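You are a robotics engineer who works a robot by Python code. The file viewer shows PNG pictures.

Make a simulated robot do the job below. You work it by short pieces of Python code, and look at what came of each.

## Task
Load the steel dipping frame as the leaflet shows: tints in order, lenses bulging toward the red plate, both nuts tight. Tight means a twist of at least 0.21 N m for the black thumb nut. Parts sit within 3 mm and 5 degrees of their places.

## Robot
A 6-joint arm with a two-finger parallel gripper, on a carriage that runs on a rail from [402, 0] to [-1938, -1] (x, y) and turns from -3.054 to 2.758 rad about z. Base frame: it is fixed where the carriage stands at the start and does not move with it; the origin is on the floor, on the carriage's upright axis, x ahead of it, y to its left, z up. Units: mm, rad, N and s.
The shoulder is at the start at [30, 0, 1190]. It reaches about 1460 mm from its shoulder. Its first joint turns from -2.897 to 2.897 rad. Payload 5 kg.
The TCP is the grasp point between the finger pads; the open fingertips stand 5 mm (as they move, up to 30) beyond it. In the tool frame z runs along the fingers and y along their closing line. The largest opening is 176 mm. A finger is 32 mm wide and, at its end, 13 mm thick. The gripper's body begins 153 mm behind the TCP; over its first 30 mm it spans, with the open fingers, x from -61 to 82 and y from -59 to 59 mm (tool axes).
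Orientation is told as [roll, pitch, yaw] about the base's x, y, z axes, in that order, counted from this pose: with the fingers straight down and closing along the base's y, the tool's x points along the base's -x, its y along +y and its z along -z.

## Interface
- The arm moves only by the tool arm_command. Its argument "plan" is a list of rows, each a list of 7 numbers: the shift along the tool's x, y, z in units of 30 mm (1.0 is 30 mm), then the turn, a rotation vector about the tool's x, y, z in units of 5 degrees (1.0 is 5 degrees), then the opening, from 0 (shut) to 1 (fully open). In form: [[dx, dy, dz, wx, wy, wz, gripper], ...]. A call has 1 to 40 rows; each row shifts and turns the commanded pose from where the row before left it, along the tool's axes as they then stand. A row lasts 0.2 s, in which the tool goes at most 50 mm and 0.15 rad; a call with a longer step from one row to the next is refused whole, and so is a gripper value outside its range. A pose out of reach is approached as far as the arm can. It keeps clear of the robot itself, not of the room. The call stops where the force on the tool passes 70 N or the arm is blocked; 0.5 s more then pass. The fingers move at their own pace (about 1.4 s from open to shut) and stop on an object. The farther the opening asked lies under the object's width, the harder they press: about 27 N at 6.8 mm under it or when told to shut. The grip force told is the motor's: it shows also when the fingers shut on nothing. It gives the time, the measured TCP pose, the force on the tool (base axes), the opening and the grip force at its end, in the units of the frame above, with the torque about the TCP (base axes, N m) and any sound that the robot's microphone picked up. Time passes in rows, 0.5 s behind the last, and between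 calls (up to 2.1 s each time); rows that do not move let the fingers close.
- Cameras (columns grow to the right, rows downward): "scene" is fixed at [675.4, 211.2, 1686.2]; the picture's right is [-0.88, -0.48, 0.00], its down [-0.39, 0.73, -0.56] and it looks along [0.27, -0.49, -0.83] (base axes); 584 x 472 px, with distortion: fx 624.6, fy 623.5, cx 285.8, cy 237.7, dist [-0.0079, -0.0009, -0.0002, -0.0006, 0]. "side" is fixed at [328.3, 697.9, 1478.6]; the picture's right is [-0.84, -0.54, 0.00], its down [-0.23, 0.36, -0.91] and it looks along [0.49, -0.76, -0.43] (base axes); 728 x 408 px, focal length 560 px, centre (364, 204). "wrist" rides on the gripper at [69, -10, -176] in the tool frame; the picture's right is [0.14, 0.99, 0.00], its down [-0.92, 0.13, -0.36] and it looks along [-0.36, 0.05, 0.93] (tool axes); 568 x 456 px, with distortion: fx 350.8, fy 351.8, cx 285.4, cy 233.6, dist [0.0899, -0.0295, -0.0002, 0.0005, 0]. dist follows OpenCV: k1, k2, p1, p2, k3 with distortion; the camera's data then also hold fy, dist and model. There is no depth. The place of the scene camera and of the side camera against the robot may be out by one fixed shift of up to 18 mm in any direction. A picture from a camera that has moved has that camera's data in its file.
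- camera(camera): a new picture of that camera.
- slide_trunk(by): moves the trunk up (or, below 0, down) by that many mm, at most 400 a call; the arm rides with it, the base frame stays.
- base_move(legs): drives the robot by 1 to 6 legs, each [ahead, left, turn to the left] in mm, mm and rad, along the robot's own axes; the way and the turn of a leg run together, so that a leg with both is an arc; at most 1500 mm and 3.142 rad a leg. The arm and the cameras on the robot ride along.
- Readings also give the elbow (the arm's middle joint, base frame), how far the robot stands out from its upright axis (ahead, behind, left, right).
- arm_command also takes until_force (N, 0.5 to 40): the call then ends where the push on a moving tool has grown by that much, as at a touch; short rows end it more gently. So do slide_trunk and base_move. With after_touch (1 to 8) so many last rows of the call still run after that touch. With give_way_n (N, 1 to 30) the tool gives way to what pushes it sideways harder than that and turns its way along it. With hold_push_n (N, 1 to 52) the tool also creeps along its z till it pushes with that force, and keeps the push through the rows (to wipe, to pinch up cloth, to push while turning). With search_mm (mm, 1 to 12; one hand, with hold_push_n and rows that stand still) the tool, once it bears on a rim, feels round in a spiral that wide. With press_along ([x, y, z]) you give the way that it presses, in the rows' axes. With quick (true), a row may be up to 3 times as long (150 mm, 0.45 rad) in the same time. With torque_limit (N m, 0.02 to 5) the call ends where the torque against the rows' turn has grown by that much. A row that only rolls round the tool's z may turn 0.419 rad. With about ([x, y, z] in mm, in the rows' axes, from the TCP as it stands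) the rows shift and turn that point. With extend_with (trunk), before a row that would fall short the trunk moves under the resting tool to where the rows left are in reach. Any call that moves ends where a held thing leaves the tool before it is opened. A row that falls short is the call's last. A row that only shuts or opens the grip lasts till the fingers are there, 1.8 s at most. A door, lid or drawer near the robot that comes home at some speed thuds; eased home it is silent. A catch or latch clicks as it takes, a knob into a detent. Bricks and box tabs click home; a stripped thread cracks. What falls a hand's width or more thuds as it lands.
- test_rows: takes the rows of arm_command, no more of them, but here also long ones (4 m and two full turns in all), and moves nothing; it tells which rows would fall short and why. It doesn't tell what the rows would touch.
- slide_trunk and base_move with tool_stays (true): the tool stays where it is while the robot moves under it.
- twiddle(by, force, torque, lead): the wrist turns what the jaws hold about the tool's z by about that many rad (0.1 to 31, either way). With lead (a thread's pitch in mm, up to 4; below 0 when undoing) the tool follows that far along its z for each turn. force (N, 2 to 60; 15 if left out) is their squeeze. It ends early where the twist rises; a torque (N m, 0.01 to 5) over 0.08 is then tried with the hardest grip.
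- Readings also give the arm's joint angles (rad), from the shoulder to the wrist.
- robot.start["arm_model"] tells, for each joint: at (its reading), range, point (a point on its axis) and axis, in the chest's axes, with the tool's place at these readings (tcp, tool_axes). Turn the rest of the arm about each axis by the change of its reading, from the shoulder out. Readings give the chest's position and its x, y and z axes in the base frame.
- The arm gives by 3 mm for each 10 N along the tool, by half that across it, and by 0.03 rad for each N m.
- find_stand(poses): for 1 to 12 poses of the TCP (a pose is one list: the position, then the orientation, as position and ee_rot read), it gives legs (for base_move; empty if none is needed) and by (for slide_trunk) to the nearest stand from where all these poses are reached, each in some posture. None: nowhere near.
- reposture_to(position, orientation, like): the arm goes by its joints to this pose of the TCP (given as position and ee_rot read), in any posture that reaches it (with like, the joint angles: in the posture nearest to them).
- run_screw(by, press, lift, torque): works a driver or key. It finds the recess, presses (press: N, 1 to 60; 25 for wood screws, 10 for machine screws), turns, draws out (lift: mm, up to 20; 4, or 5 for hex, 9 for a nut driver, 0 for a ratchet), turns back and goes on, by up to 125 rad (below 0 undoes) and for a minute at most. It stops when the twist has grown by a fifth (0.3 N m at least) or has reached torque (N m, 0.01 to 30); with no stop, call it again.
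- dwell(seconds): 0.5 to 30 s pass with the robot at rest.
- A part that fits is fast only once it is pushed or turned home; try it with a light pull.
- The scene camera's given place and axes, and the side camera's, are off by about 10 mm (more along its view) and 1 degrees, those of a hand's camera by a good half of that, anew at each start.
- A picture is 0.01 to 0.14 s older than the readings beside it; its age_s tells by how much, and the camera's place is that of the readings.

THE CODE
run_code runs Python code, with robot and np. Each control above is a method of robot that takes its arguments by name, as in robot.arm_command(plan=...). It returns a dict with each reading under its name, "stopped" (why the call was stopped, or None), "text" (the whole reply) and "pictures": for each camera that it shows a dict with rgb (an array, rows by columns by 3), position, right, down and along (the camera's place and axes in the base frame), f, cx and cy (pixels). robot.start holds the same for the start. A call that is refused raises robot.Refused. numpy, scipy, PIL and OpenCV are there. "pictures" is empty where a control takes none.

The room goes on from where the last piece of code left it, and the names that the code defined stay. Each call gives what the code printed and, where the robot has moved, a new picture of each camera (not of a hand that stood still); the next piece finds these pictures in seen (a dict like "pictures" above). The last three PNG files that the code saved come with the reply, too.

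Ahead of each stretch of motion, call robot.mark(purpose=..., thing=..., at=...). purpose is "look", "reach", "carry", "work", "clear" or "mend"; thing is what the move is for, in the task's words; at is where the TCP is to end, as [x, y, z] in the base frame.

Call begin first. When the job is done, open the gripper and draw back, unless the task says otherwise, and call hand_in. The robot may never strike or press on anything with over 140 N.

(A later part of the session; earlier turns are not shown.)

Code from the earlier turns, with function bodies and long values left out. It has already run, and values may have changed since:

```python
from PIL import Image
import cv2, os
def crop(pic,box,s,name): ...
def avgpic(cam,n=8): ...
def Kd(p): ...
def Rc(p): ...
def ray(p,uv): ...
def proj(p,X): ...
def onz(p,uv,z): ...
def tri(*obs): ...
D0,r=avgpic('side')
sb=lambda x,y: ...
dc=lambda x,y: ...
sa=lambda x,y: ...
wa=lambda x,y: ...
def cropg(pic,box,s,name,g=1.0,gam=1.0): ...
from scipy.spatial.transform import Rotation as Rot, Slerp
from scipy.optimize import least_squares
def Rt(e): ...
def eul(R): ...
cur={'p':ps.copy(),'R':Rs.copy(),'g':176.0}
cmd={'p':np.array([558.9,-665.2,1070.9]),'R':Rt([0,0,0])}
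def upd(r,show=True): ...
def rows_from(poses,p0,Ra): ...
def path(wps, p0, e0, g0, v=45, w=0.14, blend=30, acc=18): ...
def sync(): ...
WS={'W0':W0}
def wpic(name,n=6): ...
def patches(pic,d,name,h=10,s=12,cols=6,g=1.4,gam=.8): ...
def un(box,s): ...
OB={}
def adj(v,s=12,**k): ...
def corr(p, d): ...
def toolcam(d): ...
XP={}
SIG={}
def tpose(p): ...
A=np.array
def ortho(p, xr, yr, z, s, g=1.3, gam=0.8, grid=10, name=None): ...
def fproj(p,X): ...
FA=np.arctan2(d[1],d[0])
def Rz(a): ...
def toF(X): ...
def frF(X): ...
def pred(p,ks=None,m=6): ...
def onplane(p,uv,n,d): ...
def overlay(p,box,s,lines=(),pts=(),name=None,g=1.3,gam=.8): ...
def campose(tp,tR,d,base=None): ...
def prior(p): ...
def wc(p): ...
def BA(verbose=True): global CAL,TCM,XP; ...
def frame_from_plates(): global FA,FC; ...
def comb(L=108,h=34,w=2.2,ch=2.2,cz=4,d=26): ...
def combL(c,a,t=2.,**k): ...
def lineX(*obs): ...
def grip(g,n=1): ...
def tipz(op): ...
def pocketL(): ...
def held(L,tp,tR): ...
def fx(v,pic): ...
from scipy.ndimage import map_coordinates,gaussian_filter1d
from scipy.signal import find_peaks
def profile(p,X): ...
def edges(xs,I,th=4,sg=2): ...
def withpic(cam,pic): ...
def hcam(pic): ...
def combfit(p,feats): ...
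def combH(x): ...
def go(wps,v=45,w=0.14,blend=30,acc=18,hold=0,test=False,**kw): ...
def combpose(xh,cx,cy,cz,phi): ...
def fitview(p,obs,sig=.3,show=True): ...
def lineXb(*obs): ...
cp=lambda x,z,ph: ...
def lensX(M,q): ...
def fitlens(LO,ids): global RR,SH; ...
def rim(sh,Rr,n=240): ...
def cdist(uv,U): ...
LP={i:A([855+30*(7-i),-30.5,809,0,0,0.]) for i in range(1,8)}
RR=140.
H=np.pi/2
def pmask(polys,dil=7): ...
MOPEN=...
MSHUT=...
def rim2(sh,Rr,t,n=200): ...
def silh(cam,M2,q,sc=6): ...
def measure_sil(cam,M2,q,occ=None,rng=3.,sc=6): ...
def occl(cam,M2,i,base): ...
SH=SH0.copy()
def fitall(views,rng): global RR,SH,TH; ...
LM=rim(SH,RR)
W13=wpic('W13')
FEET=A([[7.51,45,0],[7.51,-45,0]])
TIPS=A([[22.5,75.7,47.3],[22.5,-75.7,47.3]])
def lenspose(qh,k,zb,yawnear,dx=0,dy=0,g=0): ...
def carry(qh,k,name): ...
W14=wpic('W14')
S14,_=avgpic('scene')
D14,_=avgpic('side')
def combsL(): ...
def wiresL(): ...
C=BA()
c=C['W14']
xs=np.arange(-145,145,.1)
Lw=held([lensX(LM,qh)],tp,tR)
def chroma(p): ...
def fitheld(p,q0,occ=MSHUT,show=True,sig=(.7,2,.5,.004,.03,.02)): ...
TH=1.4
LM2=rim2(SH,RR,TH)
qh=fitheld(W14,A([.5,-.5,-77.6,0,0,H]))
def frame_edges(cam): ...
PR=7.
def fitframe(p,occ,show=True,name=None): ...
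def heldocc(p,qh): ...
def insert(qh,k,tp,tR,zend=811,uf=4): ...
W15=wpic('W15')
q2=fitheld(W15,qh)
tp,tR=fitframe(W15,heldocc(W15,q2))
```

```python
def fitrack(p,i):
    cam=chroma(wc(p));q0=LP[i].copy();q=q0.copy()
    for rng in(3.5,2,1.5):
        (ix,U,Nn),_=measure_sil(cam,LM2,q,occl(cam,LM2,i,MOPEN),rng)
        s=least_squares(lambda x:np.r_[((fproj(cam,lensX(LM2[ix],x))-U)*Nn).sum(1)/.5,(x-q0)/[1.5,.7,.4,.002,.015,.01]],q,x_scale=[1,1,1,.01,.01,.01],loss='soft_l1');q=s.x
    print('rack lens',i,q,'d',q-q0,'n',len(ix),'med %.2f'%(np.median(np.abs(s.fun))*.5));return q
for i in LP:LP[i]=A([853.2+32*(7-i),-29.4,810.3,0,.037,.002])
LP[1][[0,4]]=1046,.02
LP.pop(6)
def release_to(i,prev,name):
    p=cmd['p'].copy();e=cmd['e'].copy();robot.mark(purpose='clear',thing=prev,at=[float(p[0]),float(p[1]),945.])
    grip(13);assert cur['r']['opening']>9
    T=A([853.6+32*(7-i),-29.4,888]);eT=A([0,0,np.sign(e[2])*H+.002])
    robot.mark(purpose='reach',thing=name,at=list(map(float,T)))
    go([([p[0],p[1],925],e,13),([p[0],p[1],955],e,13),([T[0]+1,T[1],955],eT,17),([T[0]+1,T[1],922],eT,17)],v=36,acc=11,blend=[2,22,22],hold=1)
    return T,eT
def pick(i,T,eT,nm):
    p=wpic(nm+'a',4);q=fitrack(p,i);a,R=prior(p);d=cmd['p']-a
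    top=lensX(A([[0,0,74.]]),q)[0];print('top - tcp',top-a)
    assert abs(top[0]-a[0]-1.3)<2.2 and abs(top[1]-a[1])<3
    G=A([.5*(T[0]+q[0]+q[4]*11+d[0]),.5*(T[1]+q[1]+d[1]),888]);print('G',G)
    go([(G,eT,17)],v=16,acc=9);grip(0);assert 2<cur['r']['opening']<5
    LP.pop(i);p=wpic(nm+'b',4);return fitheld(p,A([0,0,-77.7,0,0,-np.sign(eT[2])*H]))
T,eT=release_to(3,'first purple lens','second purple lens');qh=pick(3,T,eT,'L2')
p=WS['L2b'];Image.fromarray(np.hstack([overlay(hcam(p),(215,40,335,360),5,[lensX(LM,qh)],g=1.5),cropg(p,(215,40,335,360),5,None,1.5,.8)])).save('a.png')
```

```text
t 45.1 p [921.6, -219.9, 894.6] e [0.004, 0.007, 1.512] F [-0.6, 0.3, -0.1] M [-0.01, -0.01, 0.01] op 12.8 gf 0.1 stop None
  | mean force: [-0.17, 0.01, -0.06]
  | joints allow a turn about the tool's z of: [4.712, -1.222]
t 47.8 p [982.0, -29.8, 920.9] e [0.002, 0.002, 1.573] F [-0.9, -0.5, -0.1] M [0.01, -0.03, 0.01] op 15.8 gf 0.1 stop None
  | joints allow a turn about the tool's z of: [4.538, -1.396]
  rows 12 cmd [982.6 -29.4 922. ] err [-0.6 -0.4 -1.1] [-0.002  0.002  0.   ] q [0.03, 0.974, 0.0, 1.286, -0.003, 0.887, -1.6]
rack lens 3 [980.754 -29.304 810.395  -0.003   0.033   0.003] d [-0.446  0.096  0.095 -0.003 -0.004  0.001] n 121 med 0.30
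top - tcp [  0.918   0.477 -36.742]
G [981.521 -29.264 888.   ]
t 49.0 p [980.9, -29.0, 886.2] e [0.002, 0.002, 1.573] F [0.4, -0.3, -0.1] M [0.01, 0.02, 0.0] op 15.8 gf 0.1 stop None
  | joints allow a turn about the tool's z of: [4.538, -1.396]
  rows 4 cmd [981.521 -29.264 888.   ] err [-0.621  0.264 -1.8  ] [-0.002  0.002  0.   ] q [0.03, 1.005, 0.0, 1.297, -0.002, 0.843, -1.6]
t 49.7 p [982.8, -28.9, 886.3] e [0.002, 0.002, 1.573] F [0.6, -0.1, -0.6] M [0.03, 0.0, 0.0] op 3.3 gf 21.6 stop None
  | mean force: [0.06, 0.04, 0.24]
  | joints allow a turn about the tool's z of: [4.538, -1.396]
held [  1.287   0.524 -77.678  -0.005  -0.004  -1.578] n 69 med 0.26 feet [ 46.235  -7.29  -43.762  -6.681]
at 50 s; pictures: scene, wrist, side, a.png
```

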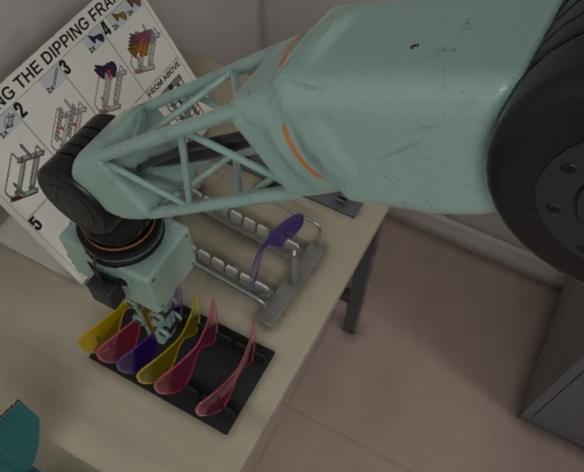

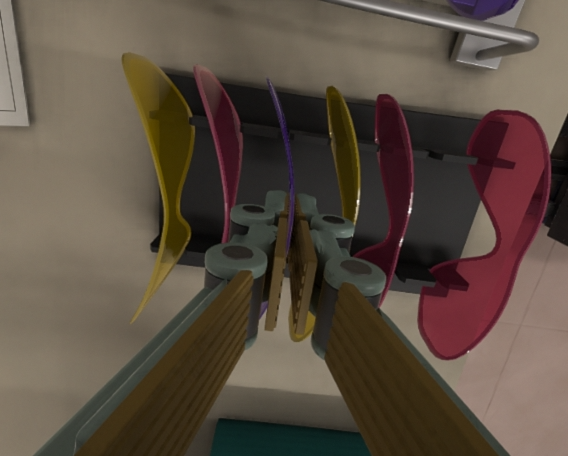

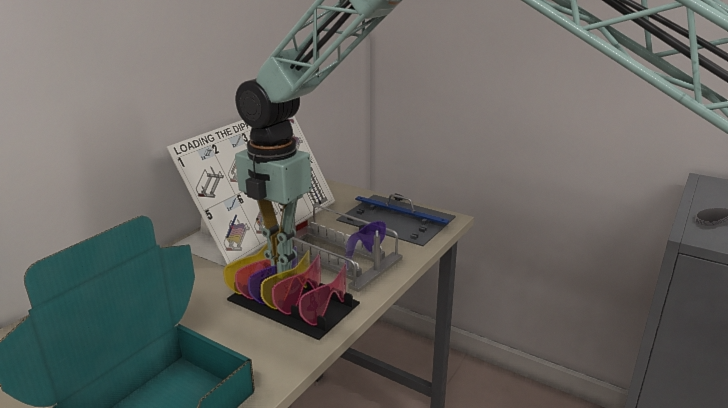

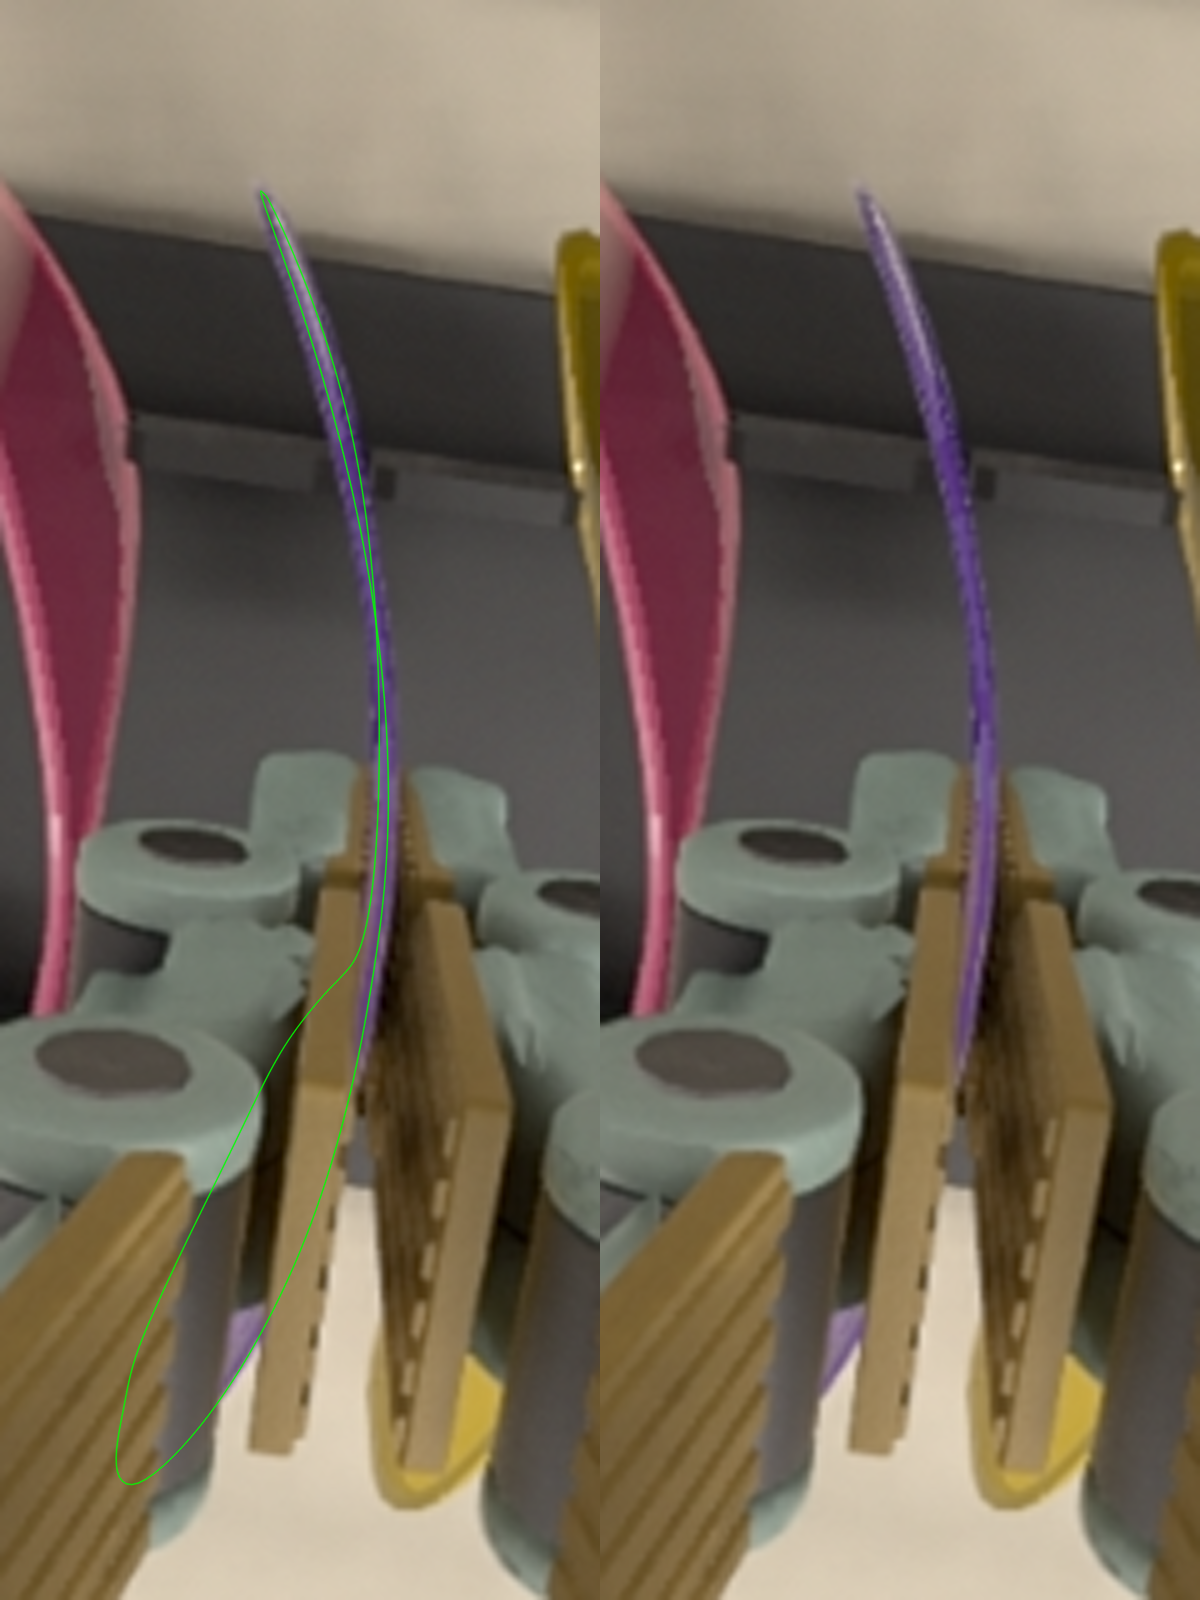

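```python
SG=(.12,1.5,.3,.002,.02,.02)
def q0of(p): return A([.2,0,810.3-.5*(prior(p)[0][2]+888),0,0,-np.sign(eul(p['tR'])[2])*H])
PLACED=[-3]
def placedq(k): return A([*frF([27*k+7.9,0,817]),0,.03,FA+np.pi])
def focc(p,qh):
    o=heldocc(p,qh)
    for k in PLACED:o=o|(cv2.dilate(silh(wc(p),LM2,placedq(k),1),np.ones((9,9),np.uint8))>0)
    return o
def check(nm,q0,img=True):
    p=wpic(nm,4);q=fitheld(p,q0,sig=SG);tp,tR=fitframe(p,focc(p,q));p['fit']=(tp,tR);Q=toF(held([lensX(np.vstack([FEET,TIPS]),q)],tp,tR)[0]);print('feet',Q[:2].ravel(),'tips',Q[2:].ravel())
    if img:overlay(wc(p),(100,30,500,350),3.5,[(held([lensX(LM,q)],tp,tR)[0],(255,0,0))]+wiresL(),name=img if isinstance(img,str) else 'a.png',g=1.4)
    return q,tp,tR,Q
q0=q0of(WS['L2b']);qh=fitheld(WS['L2b'],q0,sig=SG)
carry((qh+q0)/2,-2,'second purple lens')
qh,tp,tR,Q=check('L2c',q0)
```

```text
held [  0.216   0.595 -77.218  -0.001  -0.003  -1.568] n 65 med 0.30 feet [ 45.236  -6.798 -44.764  -7.032]
t 56.2 p [948.3, -220.1, 924.8] e [-0.001, -0.003, -1.63] F [0.5, 0.5, 0.6] M [-0.01, -0.02, -0.01] op 3.3 gf 21.7 stop None
  | joints allow a turn about the tool's z of: [1.571, -4.363]
  rows 31 cmd [ 948.101 -220.203  924.22 ] err [0.199 0.103 0.58 ] [-0.002  0.003  0.003] q [0.234, 0.956, 0.0, 1.321, -0.003, 0.864, 1.398]
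held [  0.349   0.883 -77.297  -0.002   0.005  -1.573] n 68 med 0.31 feet [ 45.333  -6.722 -44.667  -6.532]
frame fit [-47.314   0.489 924.047] [-0.001 -0.003 -1.629] d [-1.084  0.286 -0.365] [ 0.109  0.195 -0.632] n 86 med 0.19
feet [-53.974 -45.097 846.764 -54.032  44.903 846.668] tips [-69.16  -75.756 894.027 -69.259  75.644 893.866]
at 56 s; pictures: scene, wrist, side, a.png
```

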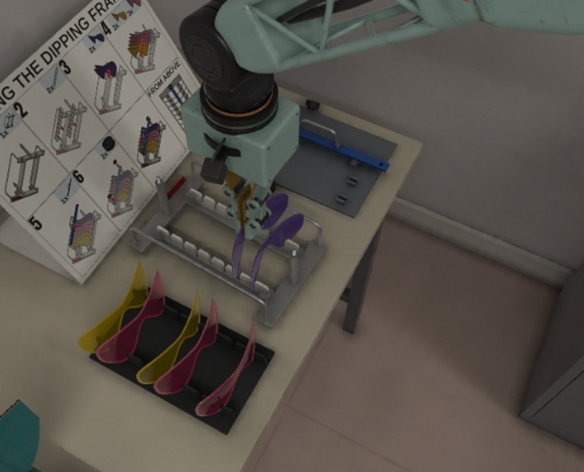

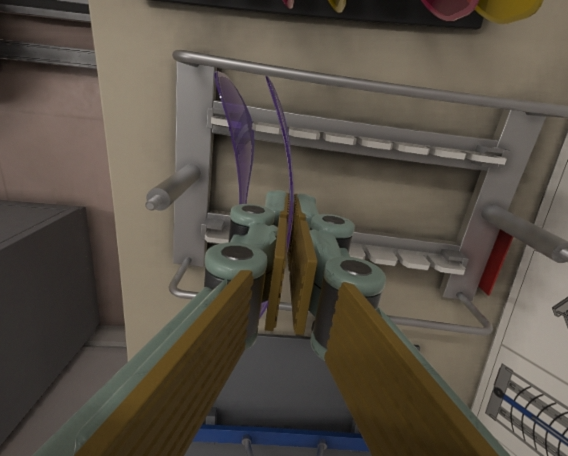

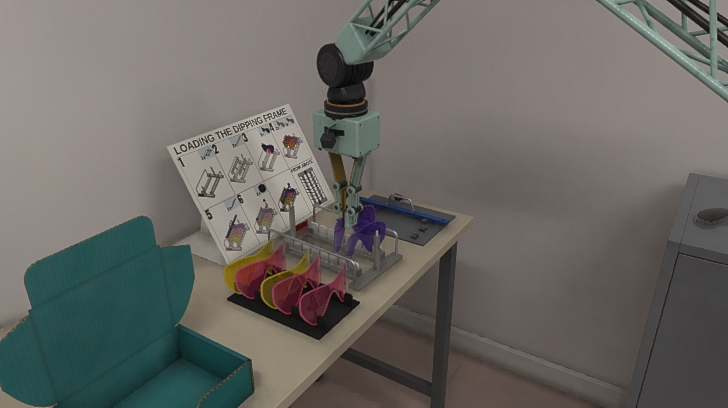

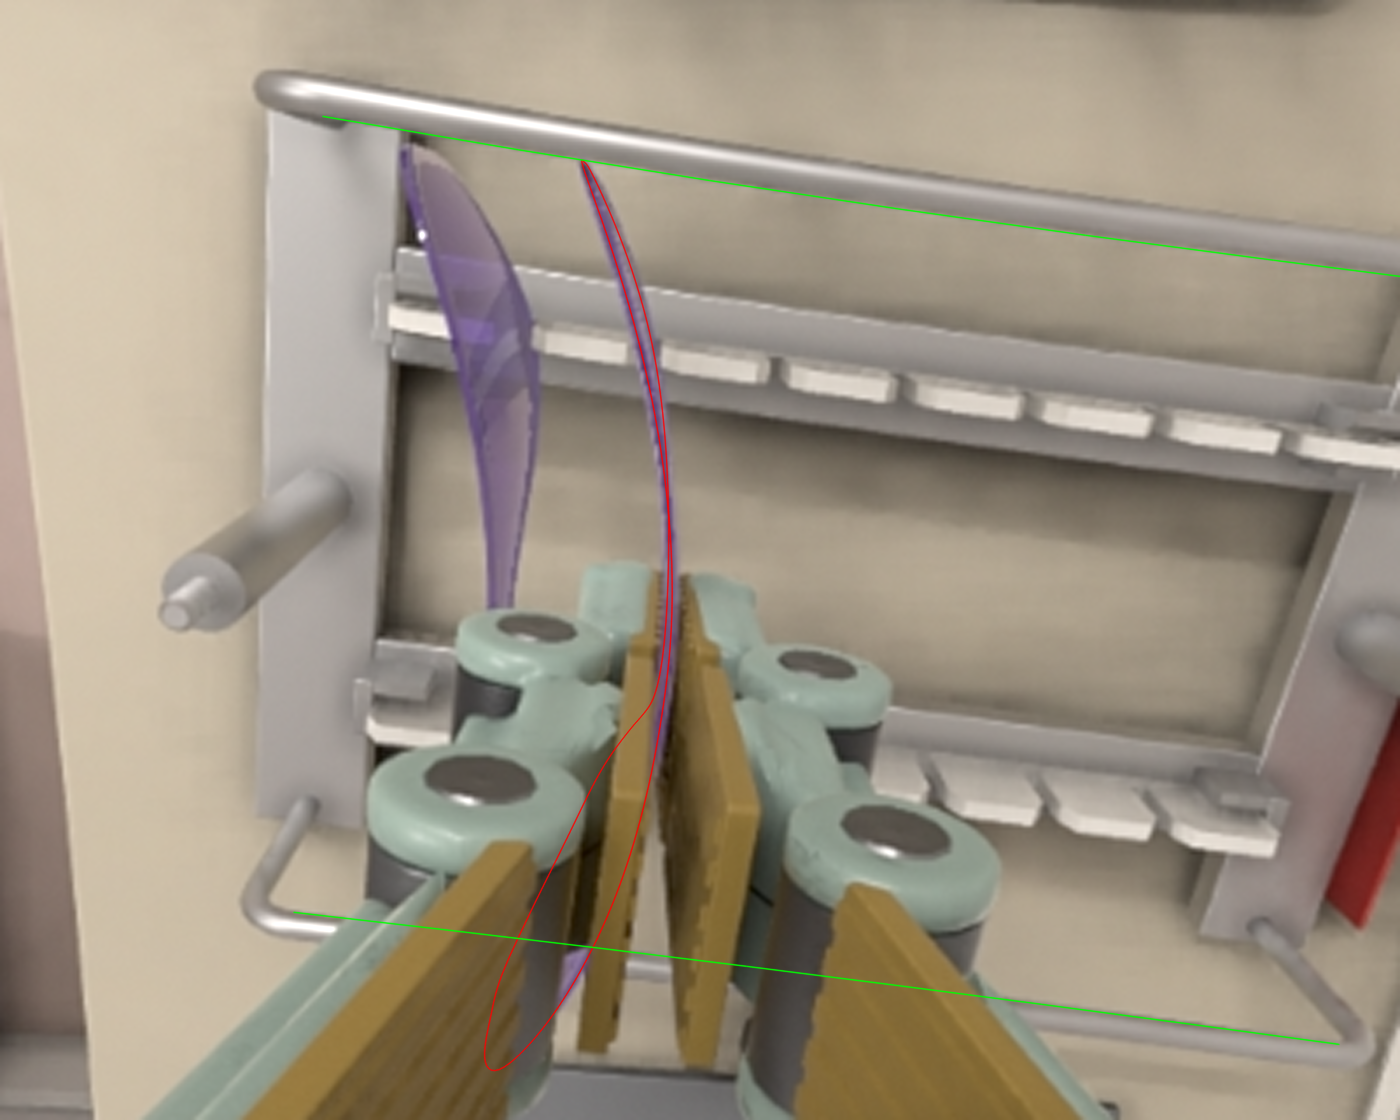

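```python
def seat(k,nm):
    r=insert(qh,k,tp,tR);q,_,_,Q=check(nm,qh)
    assert r['stopped'] and np.abs(Q[:2,2]-817).max()<1.6 and np.abs(Q[:2,0]-27*k).max()<1.6,'not seated'
    PLACED.append(k)
seat(-2,'L2d')
T,eT=release_to(7,'second purple lens','first pink lens');qh=pick(7,T,eT,'L3')
```

```text
t 58.7 p [949.1, -220.6, 894.3] e [-0.001, -0.001, -1.63] F [-0.5, -0.2, 0.0] M [0.01, 0.02, 0.0] op 3.3 gf 21.8 stop stopped in row 10: the force on the tool changed by as much as was asked; the commanded pose now lies on the row's line, as far along as the tool got
  | joints allow a turn about the tool's z of: [1.571, -4.363]
  | stopped in row 10: the force on the tool changed by as much as was asked; the commanded pose now lies on the row's line, as far along as the tool got
  rows 10 cmd [ 948.509 -220.218  894.299] err [ 0.591 -0.382  0.001] [ 0.001 -0.004  0.002] q [0.236, 0.988, 0.0, 1.321, -0.003, 0.833, 1.396]
lens foot z 817.0027745330367
held [  0.426   0.694 -77.348  -0.003   0.002  -1.574] n 67 med 0.20 feet [ 45.4    -6.971 -44.599  -6.661]
frame fit [-46.727  -0.235 893.496] [-0.001 -0.002 -1.63 ] d [-1.278  0.395 -0.799] [0.101 0.431 0.319] n 84 med 0.21
feet [-53.68  -45.797 816.087 -53.604  44.203 816.194] tips [-68.739 -76.54  863.337 -68.611  74.86  863.517]
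t 59.2 p [949.1, -221.2, 893.6] e [-0.006, -0.008, -1.63] F [-0.1, -0.1, 0.9] M [0.02, -0.04, 0.03] op 12.6 gf 0.2 stop None
  | mean force: [0.1, -0.08, 0.01]
  | joints allow a turn about the tool's z of: [1.571, -4.363]
t 62.0 p [853.3, -29.0, 920.4] e [-0.001, -0.004, -1.573] F [0.0, -1.2, -0.3] M [-0.02, 0.0, 0.01] op 16.2 gf 0.0 stop None
  | joints allow a turn about the tool's z of: [1.396, -4.538]
  rows 13 cmd [854.6 -29.4 922. ] err [-1.3  0.4 -1.6] [-0.004  0.001 -0.004] q [0.035, 0.819, 0.0, 1.674, -0.005, 0.651, 1.541]
rack lens 7 [853.218 -29.309 809.116   0.009   0.      0.005] d [ 0.018  0.091 -1.184  0.009 -0.037  0.003] n 163 med 0.19
top - tcp [ -1.145  -0.682 -37.296]
Traceback (most recent call last):
  File "code46", line 7, in <module>
    T,eT=release_to(7,'second purple lens','first pink lens');qh=pick(7,T,eT,'L3')
                                                                 ~~~~^^^^^^^^^^^^^
  File "code44", line 21, in pick
    assert abs(top[0]-a[0]-1.3)<2.2 and abs(top[1]-a[1])<3
           ^^^^^^^^^^^^^^^^^^^^^^^^^^^^^^^^^^^^^^^^^^^^^^^
AssertionError
at 62 s; pictures: scene, wrist, side, a.png
```

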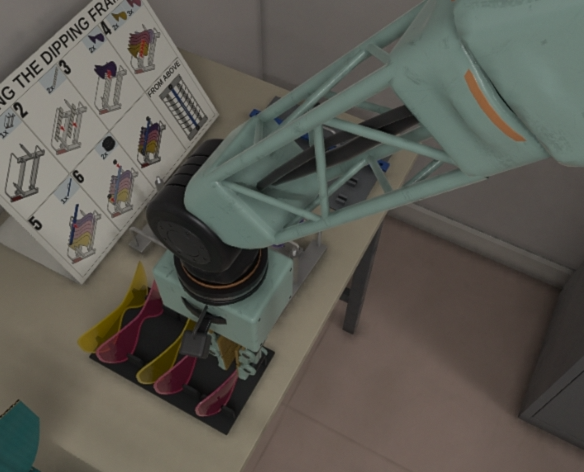

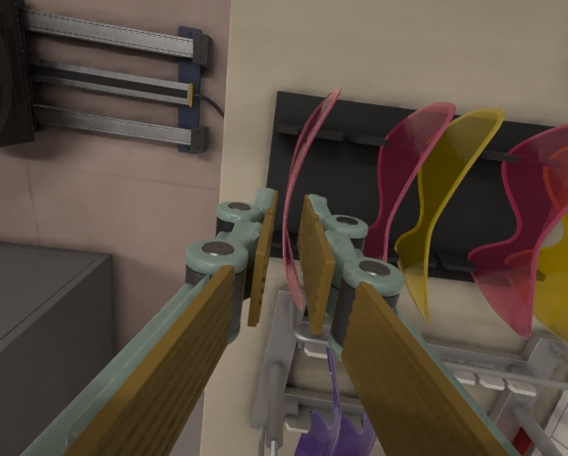

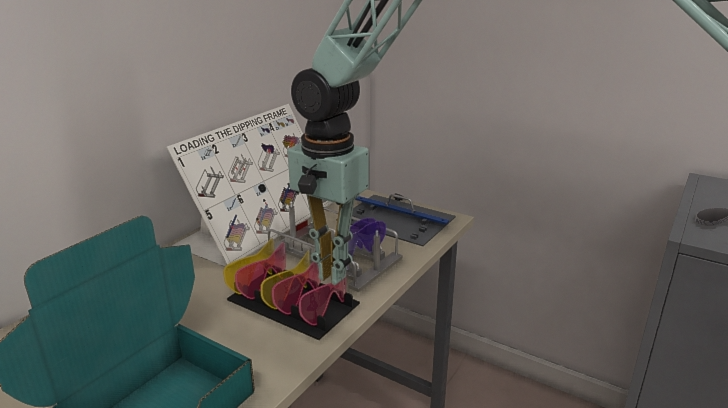

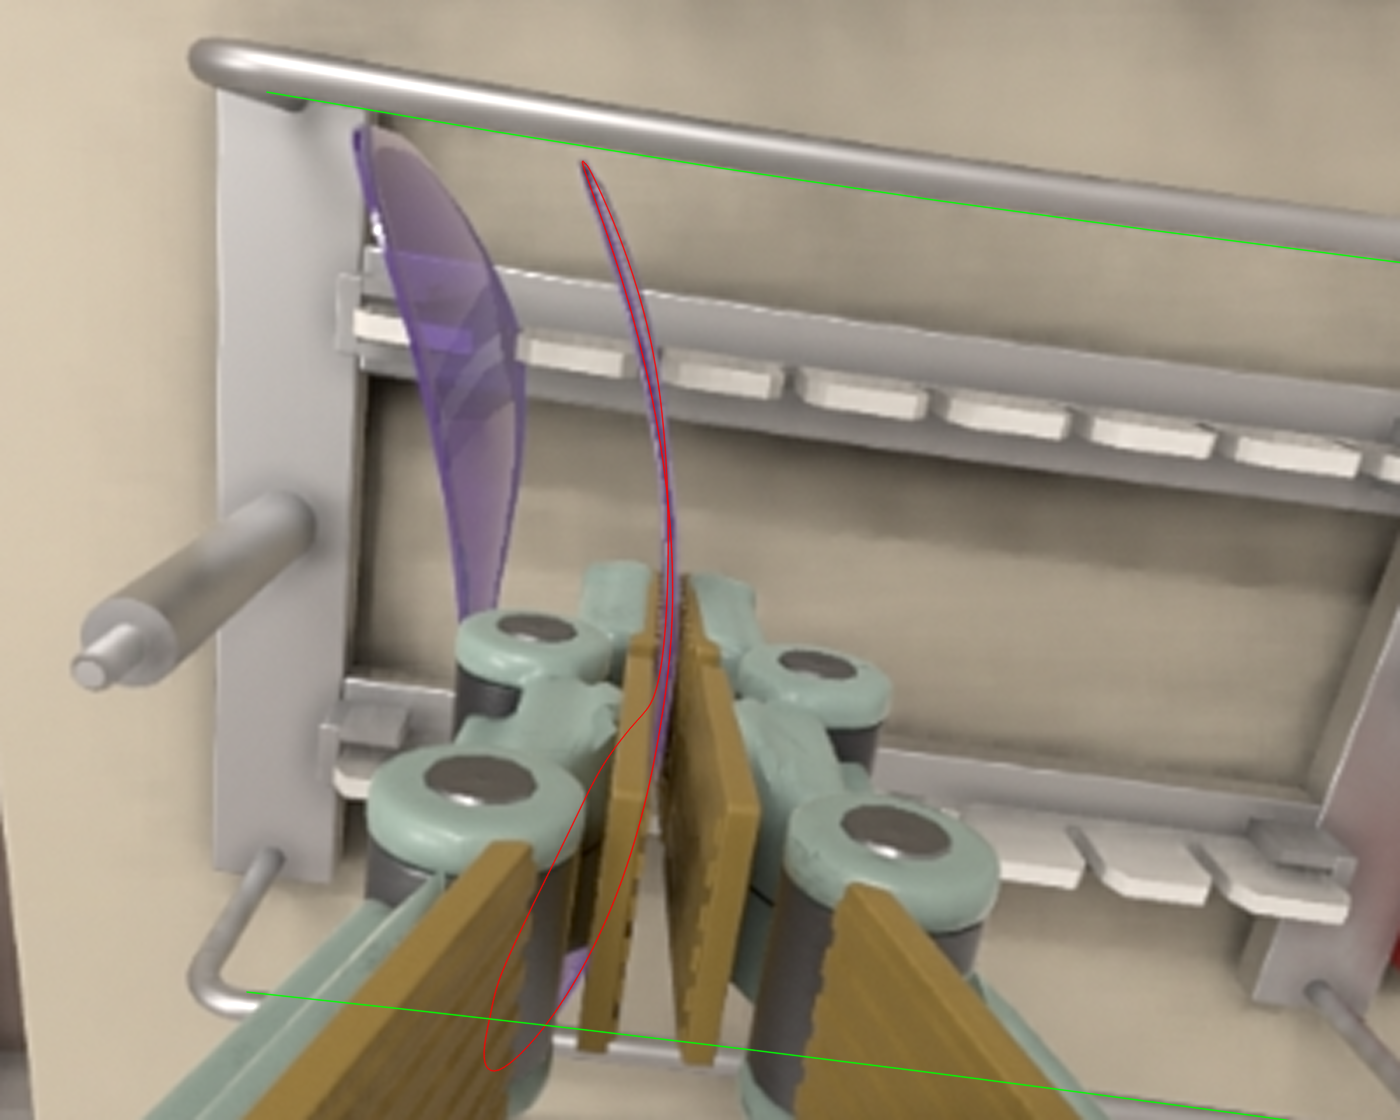

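```python
p=WS['L3a'];q=fitrack(p,7);print(prior(p)[0],tpose(p)[0],eul(tpose(p)[1]))
Image.fromarray(np.hstack([overlay(wc(p),(260,70,380,330),5.5,[lensX(LM,q),(lensX(LM,LP[7]),(0,0,255))],pts=[XP['rkNL'],XP['plNLin'],XP['frNL']],g=1.5),cropg(p,(260,70,380,330),5.5,None,1.5,.8)])).save('a.png')
Dn,_=avgpic('side');Image.fromarray(np.hstack([cropg(Dn,(280,250,370,340),8,None,1.5),cropg(D0,(280,250,370,340),8,None,1.5)])).save('b.png')
```

```text
rack lens 7 [853.218 -29.309 809.116   0.009   0.      0.005] d [ 0.018  0.091 -1.184  0.009 -0.037  0.003] n 163 med 0.19
[854.398 -29.277 920.409] [855.496 -29.553 920.418] [ 0.001 -0.003 -1.574]
at 62 s; pictures: a.png, b.png
```

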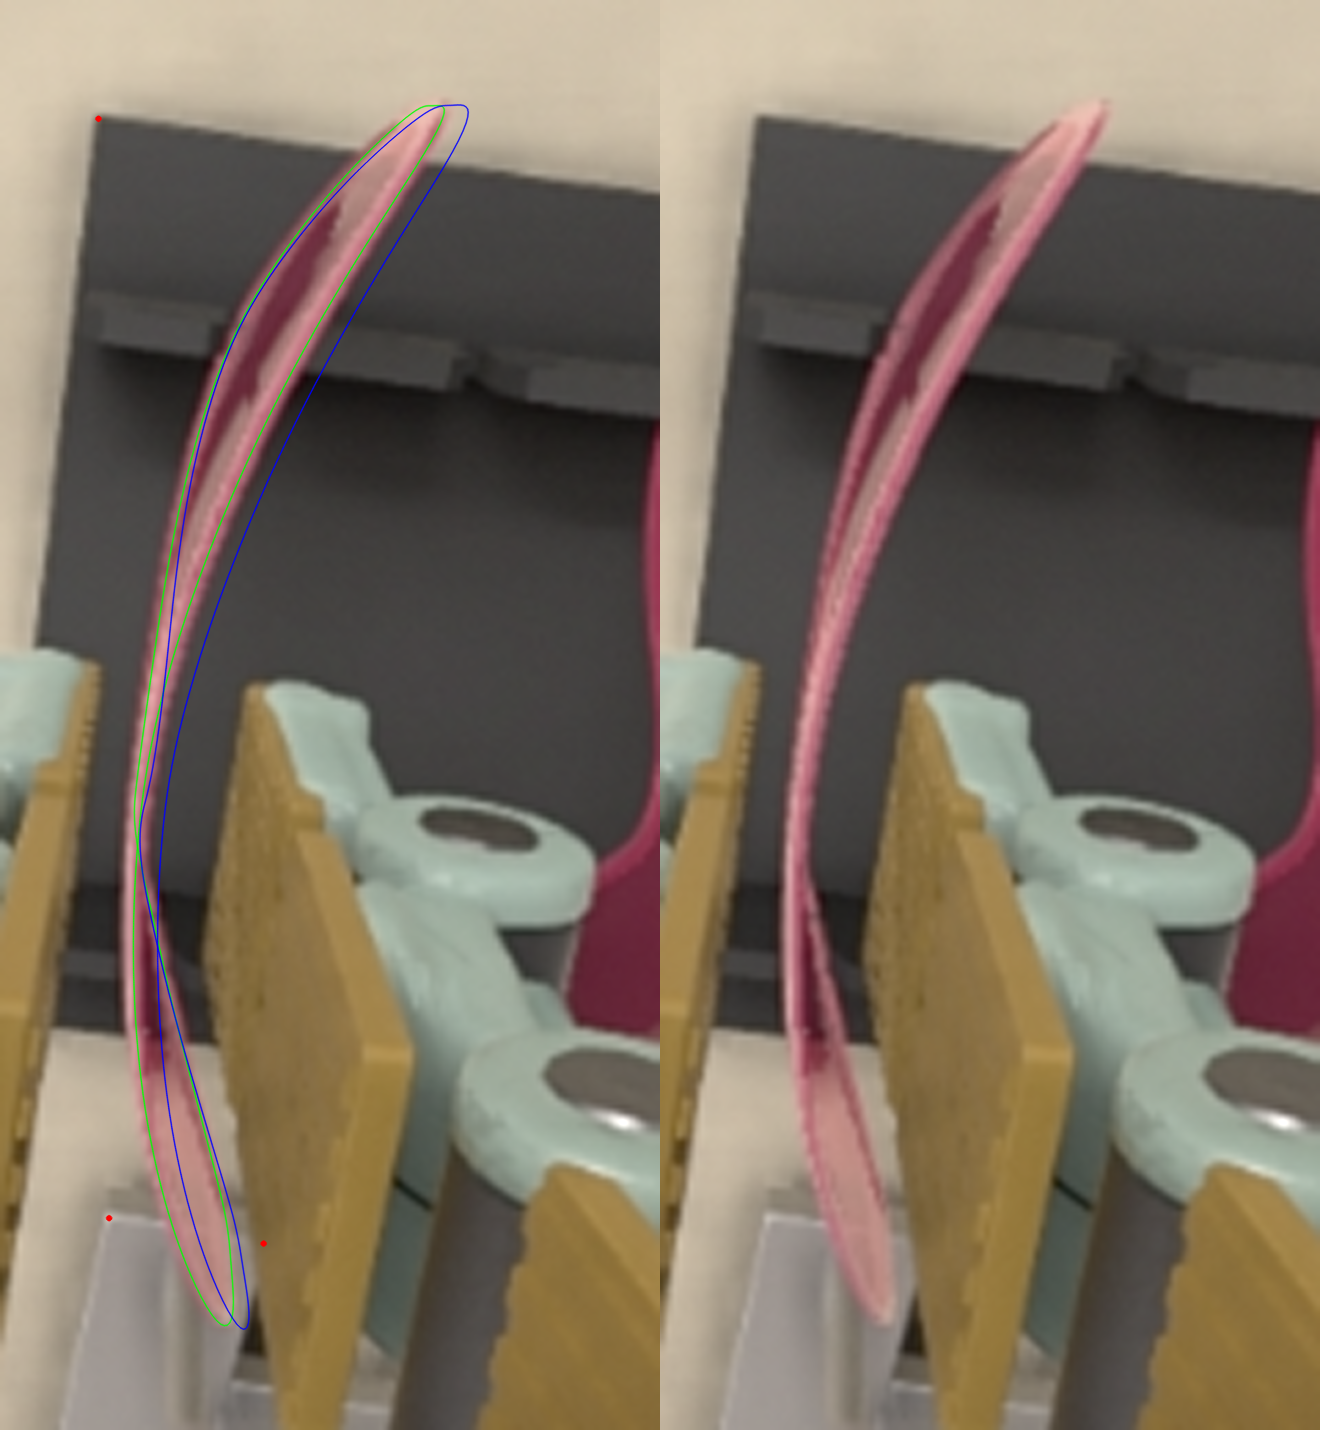

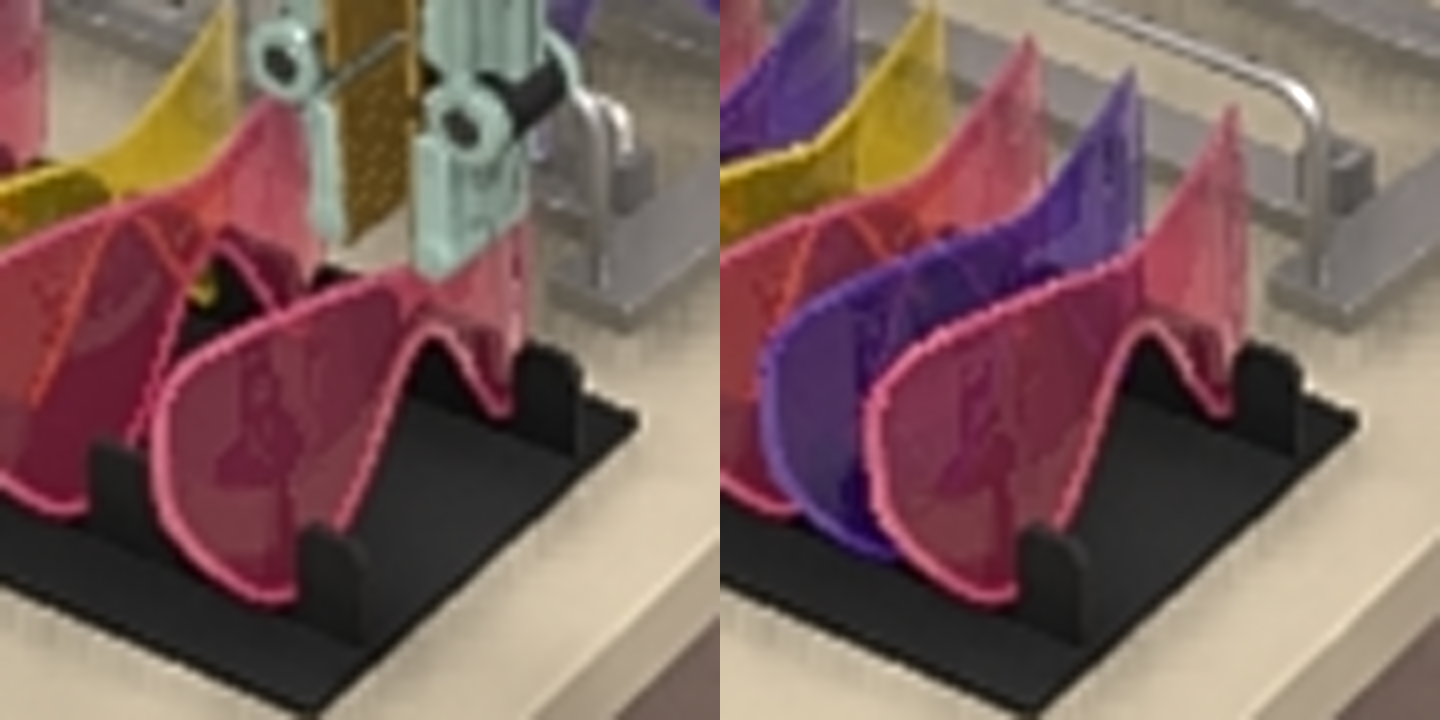

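```python
def pick(i,T,eT,nm):
    p=wpic(nm+'a',4);q=fitrack(p,i);a,R=prior(p);d=cmd['p']-a
    top=lensX(A([[0,0,74.]]),q)[0];print('top - tcp',top-a)
    assert abs(top[0]-a[0])<3.8 and abs(top[1]-a[1])<3
    cmd['p'][2]-=.7*d[2]
    G=A([.5*(T[0]+q[0]+q[4]*11+d[0]),.5*(T[1]+q[1]-q[3]*45+d[1]),888]);print('G',G)
    go([(G,eT,17)],v=16,acc=9);grip(0);assert 2<cur['r']['opening']<5
    LP.pop(i);p=wpic(nm+'b',4);q0=q0of(p);return fitheld(p,q0,sig=SG),q0
qh,q0=pick(7,T,eT,'L3')
carry((qh+q0)/2,-1,'first pink lens')
qh,tp,tR,Q=check('L3c',q0)
```

```text
rack lens 7 [853.199 -29.241 809.164   0.008   0.001   0.004] d [-0.001  0.159 -1.136  0.008 -0.036  0.002] n 164 med 0.20
top - tcp [ -1.129  -0.558 -37.247]
G [853.506 -29.563 888.   ]
t 63.1 p [853.7, -31.0, 887.6] e [-0.001, -0.002, -1.573] F [0.3, -0.6, -0.3] M [-0.01, -0.02, 0.01] op 16.2 gf 0.1 stop None
  | joints allow a turn about the tool's z of: [1.396, -4.538]
  rows 4 cmd [853.506 -29.563 888.   ] err [ 0.194 -1.437 -0.4  ] [-0.002  0.001 -0.004] q [0.037, 0.855, 0.0, 1.682, -0.002, 0.606, 1.538]
t 63.9 p [853.6, -31.0, 887.9] e [-0.001, -0.002, -1.565] F [0.1, 1.0, 0.3] M [0.02, 0.0, 0.01] op 3.0 gf 22.5 stop None
  | mean force: [0.28, 0.03, -0.19]
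  | joints allow a turn about the tool's z of: [1.396, -4.538]
held [  0.035  -0.684 -77.349  -0.001  -0.003   1.567] n 82 med 0.19 feet [-44.936   6.999  45.063   6.652]
t 70.2 p [974.9, -223.3, 924.9] e [-0.01, 0.004, 1.509] F [0.4, -1.1, -0.2] M [-0.02, -0.04, -0.02] op 3.0 gf 21.6 stop None
  | joints allow a turn about the tool's z of: [4.712, -1.222]
  rows 30 cmd [ 975.009 -222.162  924.354] err [-0.109 -1.138  0.546] [-0.004 -0.008 -0.002] q [0.23, 0.99, 0.0, 1.239, -0.003, 0.902, -1.737]
held [ -0.505  -1.049 -77.279  -0.002   0.006   1.566] n 82 med 0.11 feet [-45.466   6.691  44.533   6.232]
frame fit [-20.739  -0.927 924.463] [-0.01   0.004  1.507] d [-0.561  0.524 -0.127] [-0.019  0.155 -2.693] n 72 med 0.20
feet [-26.733 -46.659 847.153 -26.054  43.339 847.007] tips [-42.719 -77.163 894.253 -41.578  74.233 894.008]
at 70 s; pictures: scene, wrist, side, a.png
```

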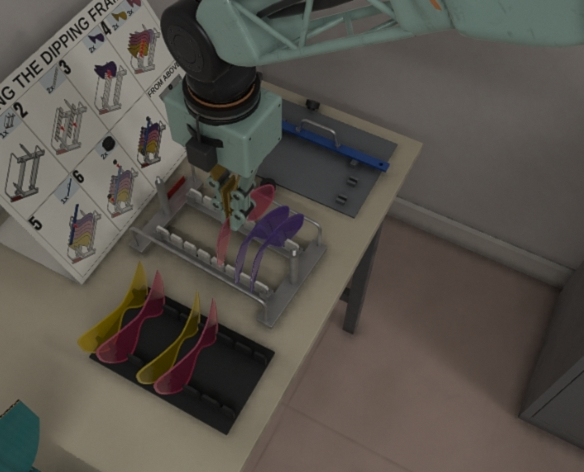

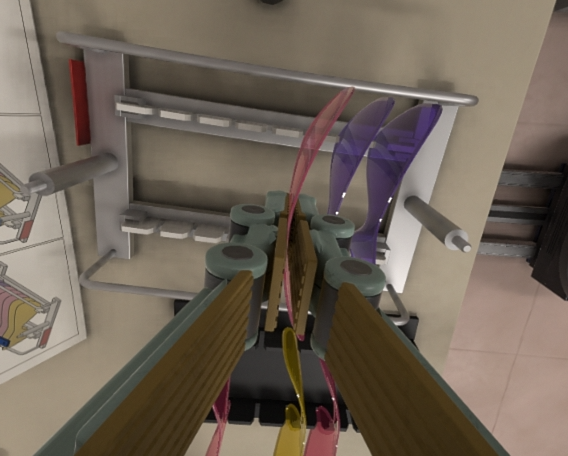

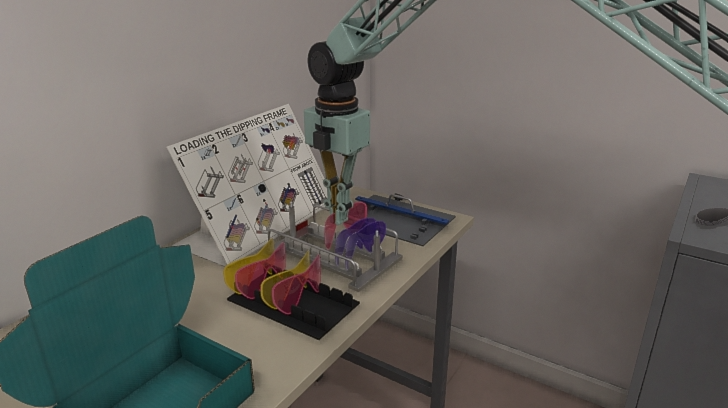

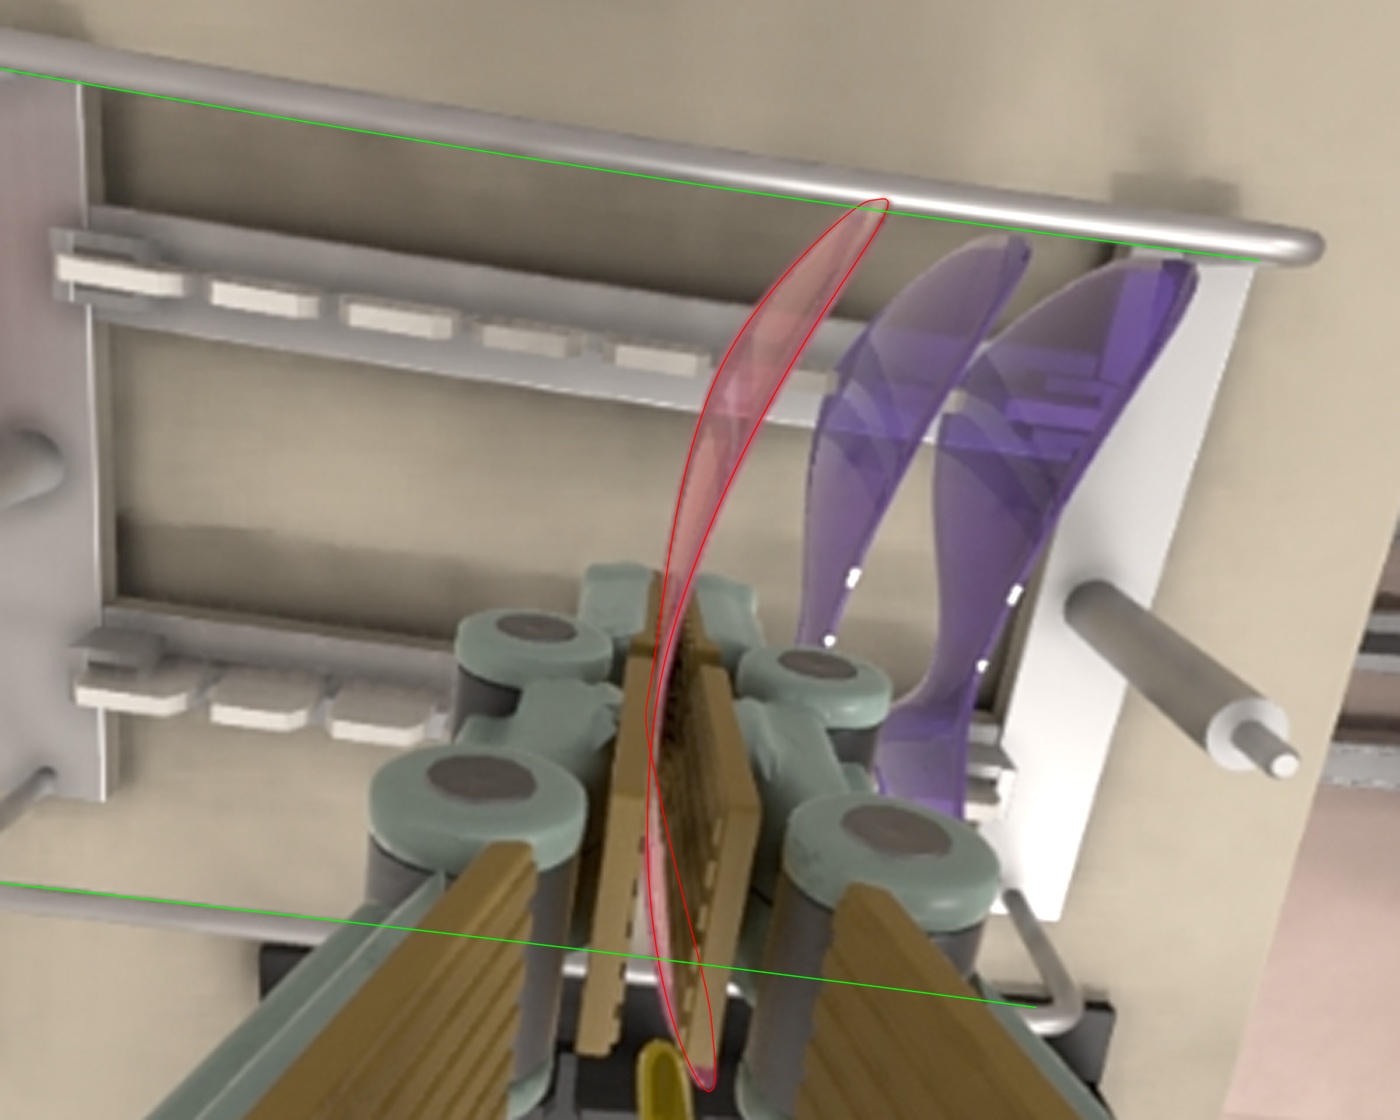

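```python
seat(-1,'L3d')
T,eT=release_to(5,'first pink lens','second pink lens');qh,q0=pick(5,T,eT,'L4')
carry((qh+q0)/2,0,'second pink lens')
qh,tp,tR,Q=check('L4c',q0,'b.png')
```

```text
t 73.0 p [976.1, -220.9, 893.6] e [0.003, 0.001, 1.517] F [-0.2, -0.2, 0.6] M [0.01, 0.02, -0.02] op 3.0 gf 21.4 stop stopped in row 11: the force on the tool changed by as much as was asked; the commanded pose now lies on the row's line, as far along as the tool got
  | joints allow a turn about the tool's z of: [4.712, -1.222]
  | stopped in row 11: the force on the tool changed by as much as was asked; the commanded pose now lies on the row's line, as far along as the tool got
  rows 11 cmd [ 975.798 -220.63   893.583] err [ 0.302 -0.27   0.017] [ 0.001 -0.003  0.   ] q [0.229, 1.026, 0.0, 1.225, 0.0, 0.892, -1.745]
lens foot z 816.3213701323266
held [ -0.428  -1.008 -77.358  -0.001   0.004   1.564] n 80 med 0.10 feet [-45.379   6.79   44.619   6.214]
frame fit [-19.866   1.207 893.405] [ 0.004 -0.     1.515] d [-0.955  0.124  0.646] [ 0.098  0.134 -2.344] n 69 med 0.20
feet [-26.672 -44.203 815.992 -26.629  45.797 816.089] tips [-41.695 -74.947 863.253 -41.623  76.453 863.417]
t 73.7 p [976.1, -220.9, 893.5] e [0.003, 0.001, 1.517] F [0.1, 0.5, -0.3] M [0.01, 0.01, -0.01] op 13.0 gf 0.2 stop None
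  | mean force: [0.19, 0.09, 0.16]
  | joints allow a turn about the tool's z of: [4.712, -1.222]
t 76.5 p [917.8, -30.1, 920.8] e [-0.002, 0.002, 1.568] F [-0.4, -0.2, 0.2] M [-0.01, 0.01, 0.02] op 15.8 gf 0.0 stop None
  | joints allow a turn about the tool's z of: [4.538, -1.396]
  rows 13 cmd [918.6 -29.4 922. ] err [-0.8 -0.7 -1.2] [-0.002 -0.002 -0.005] q [0.031, 0.888, 0.0, 1.497, -0.005, 0.754, -1.599]
rack lens 5 [916.902 -29.456 810.245  -0.007   0.034  -0.01 ] d [-0.298 -0.056 -0.055 -0.007 -0.003 -0.012] n 127 med 0.21
top - tcp [  1.411   1.589 -36.312]
G [917.726 -28.696 888.   ]
t 77.7 p [916.9, -30.5, 888.9] e [-0.002, 0.0, 1.568] F [-0.2, 0.0, -0.4] M [0.01, 0.01, -0.01] op 15.8 gf 0.0 stop None
  | joints allow a turn about the tool's z of: [4.538, -1.396]
  rows 4 cmd [917.726 -28.696 888.   ] err [-0.826 -1.804  0.9  ] [-0.    -0.002 -0.005] q [0.031, 0.922, 0.0, 1.504, -0.003, 0.714, -1.6]
t 78.5 p [917.0, -30.5, 888.6] e [-0.002, 0.0, 1.568] F [0.1, 0.4, -0.4] M [-0.02, -0.01, 0.0] op 3.3 gf 22.1 stop None
  | mean force: [-0.35, 0.0, -0.01]
  | joints allow a turn about the tool's z of: [4.538, -1.396]
held [  0.252   0.869 -77.81   -0.001   0.005  -1.572] n 66 med 0.21 feet [ 45.247  -6.672 -44.753  -6.609]
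t 84.9 p [1002.3, -222.2, 922.8] e [0.005, 0.0, -1.626] F [0.5, -0.1, 0.2] M [-0.01, 0.0, -0.01] op 3.3 gf 22.1 stop None
  | joints allow a turn about the tool's z of: [1.571, -4.363]
  rows 31 cmd [1002.185 -223.507  924.801] err [ 0.115  1.307 -2.001] [-0.    -0.008  0.006] q [0.225, 1.033, 0.0, 1.133, 0.0, 0.97, 1.401]
held [  0.371   0.892 -77.845  -0.002   0.008  -1.575] n 69 med 0.19 feet [ 45.342  -6.789 -44.657  -6.446]
frame fit [  7.323   2.131 924.369] [ 0.006 -0.001 -1.628] d [-0.544  0.642  0.545] [-0.165  0.027 -2.687] n 69 med 0.38
feet [  1.142 -43.349 846.404   1.145  46.651 846.454] tips [-14.483 -74.075 893.482 -14.479  77.325 893.565]
at 85 s; pictures: scene, wrist, side, a.png, b.png
```

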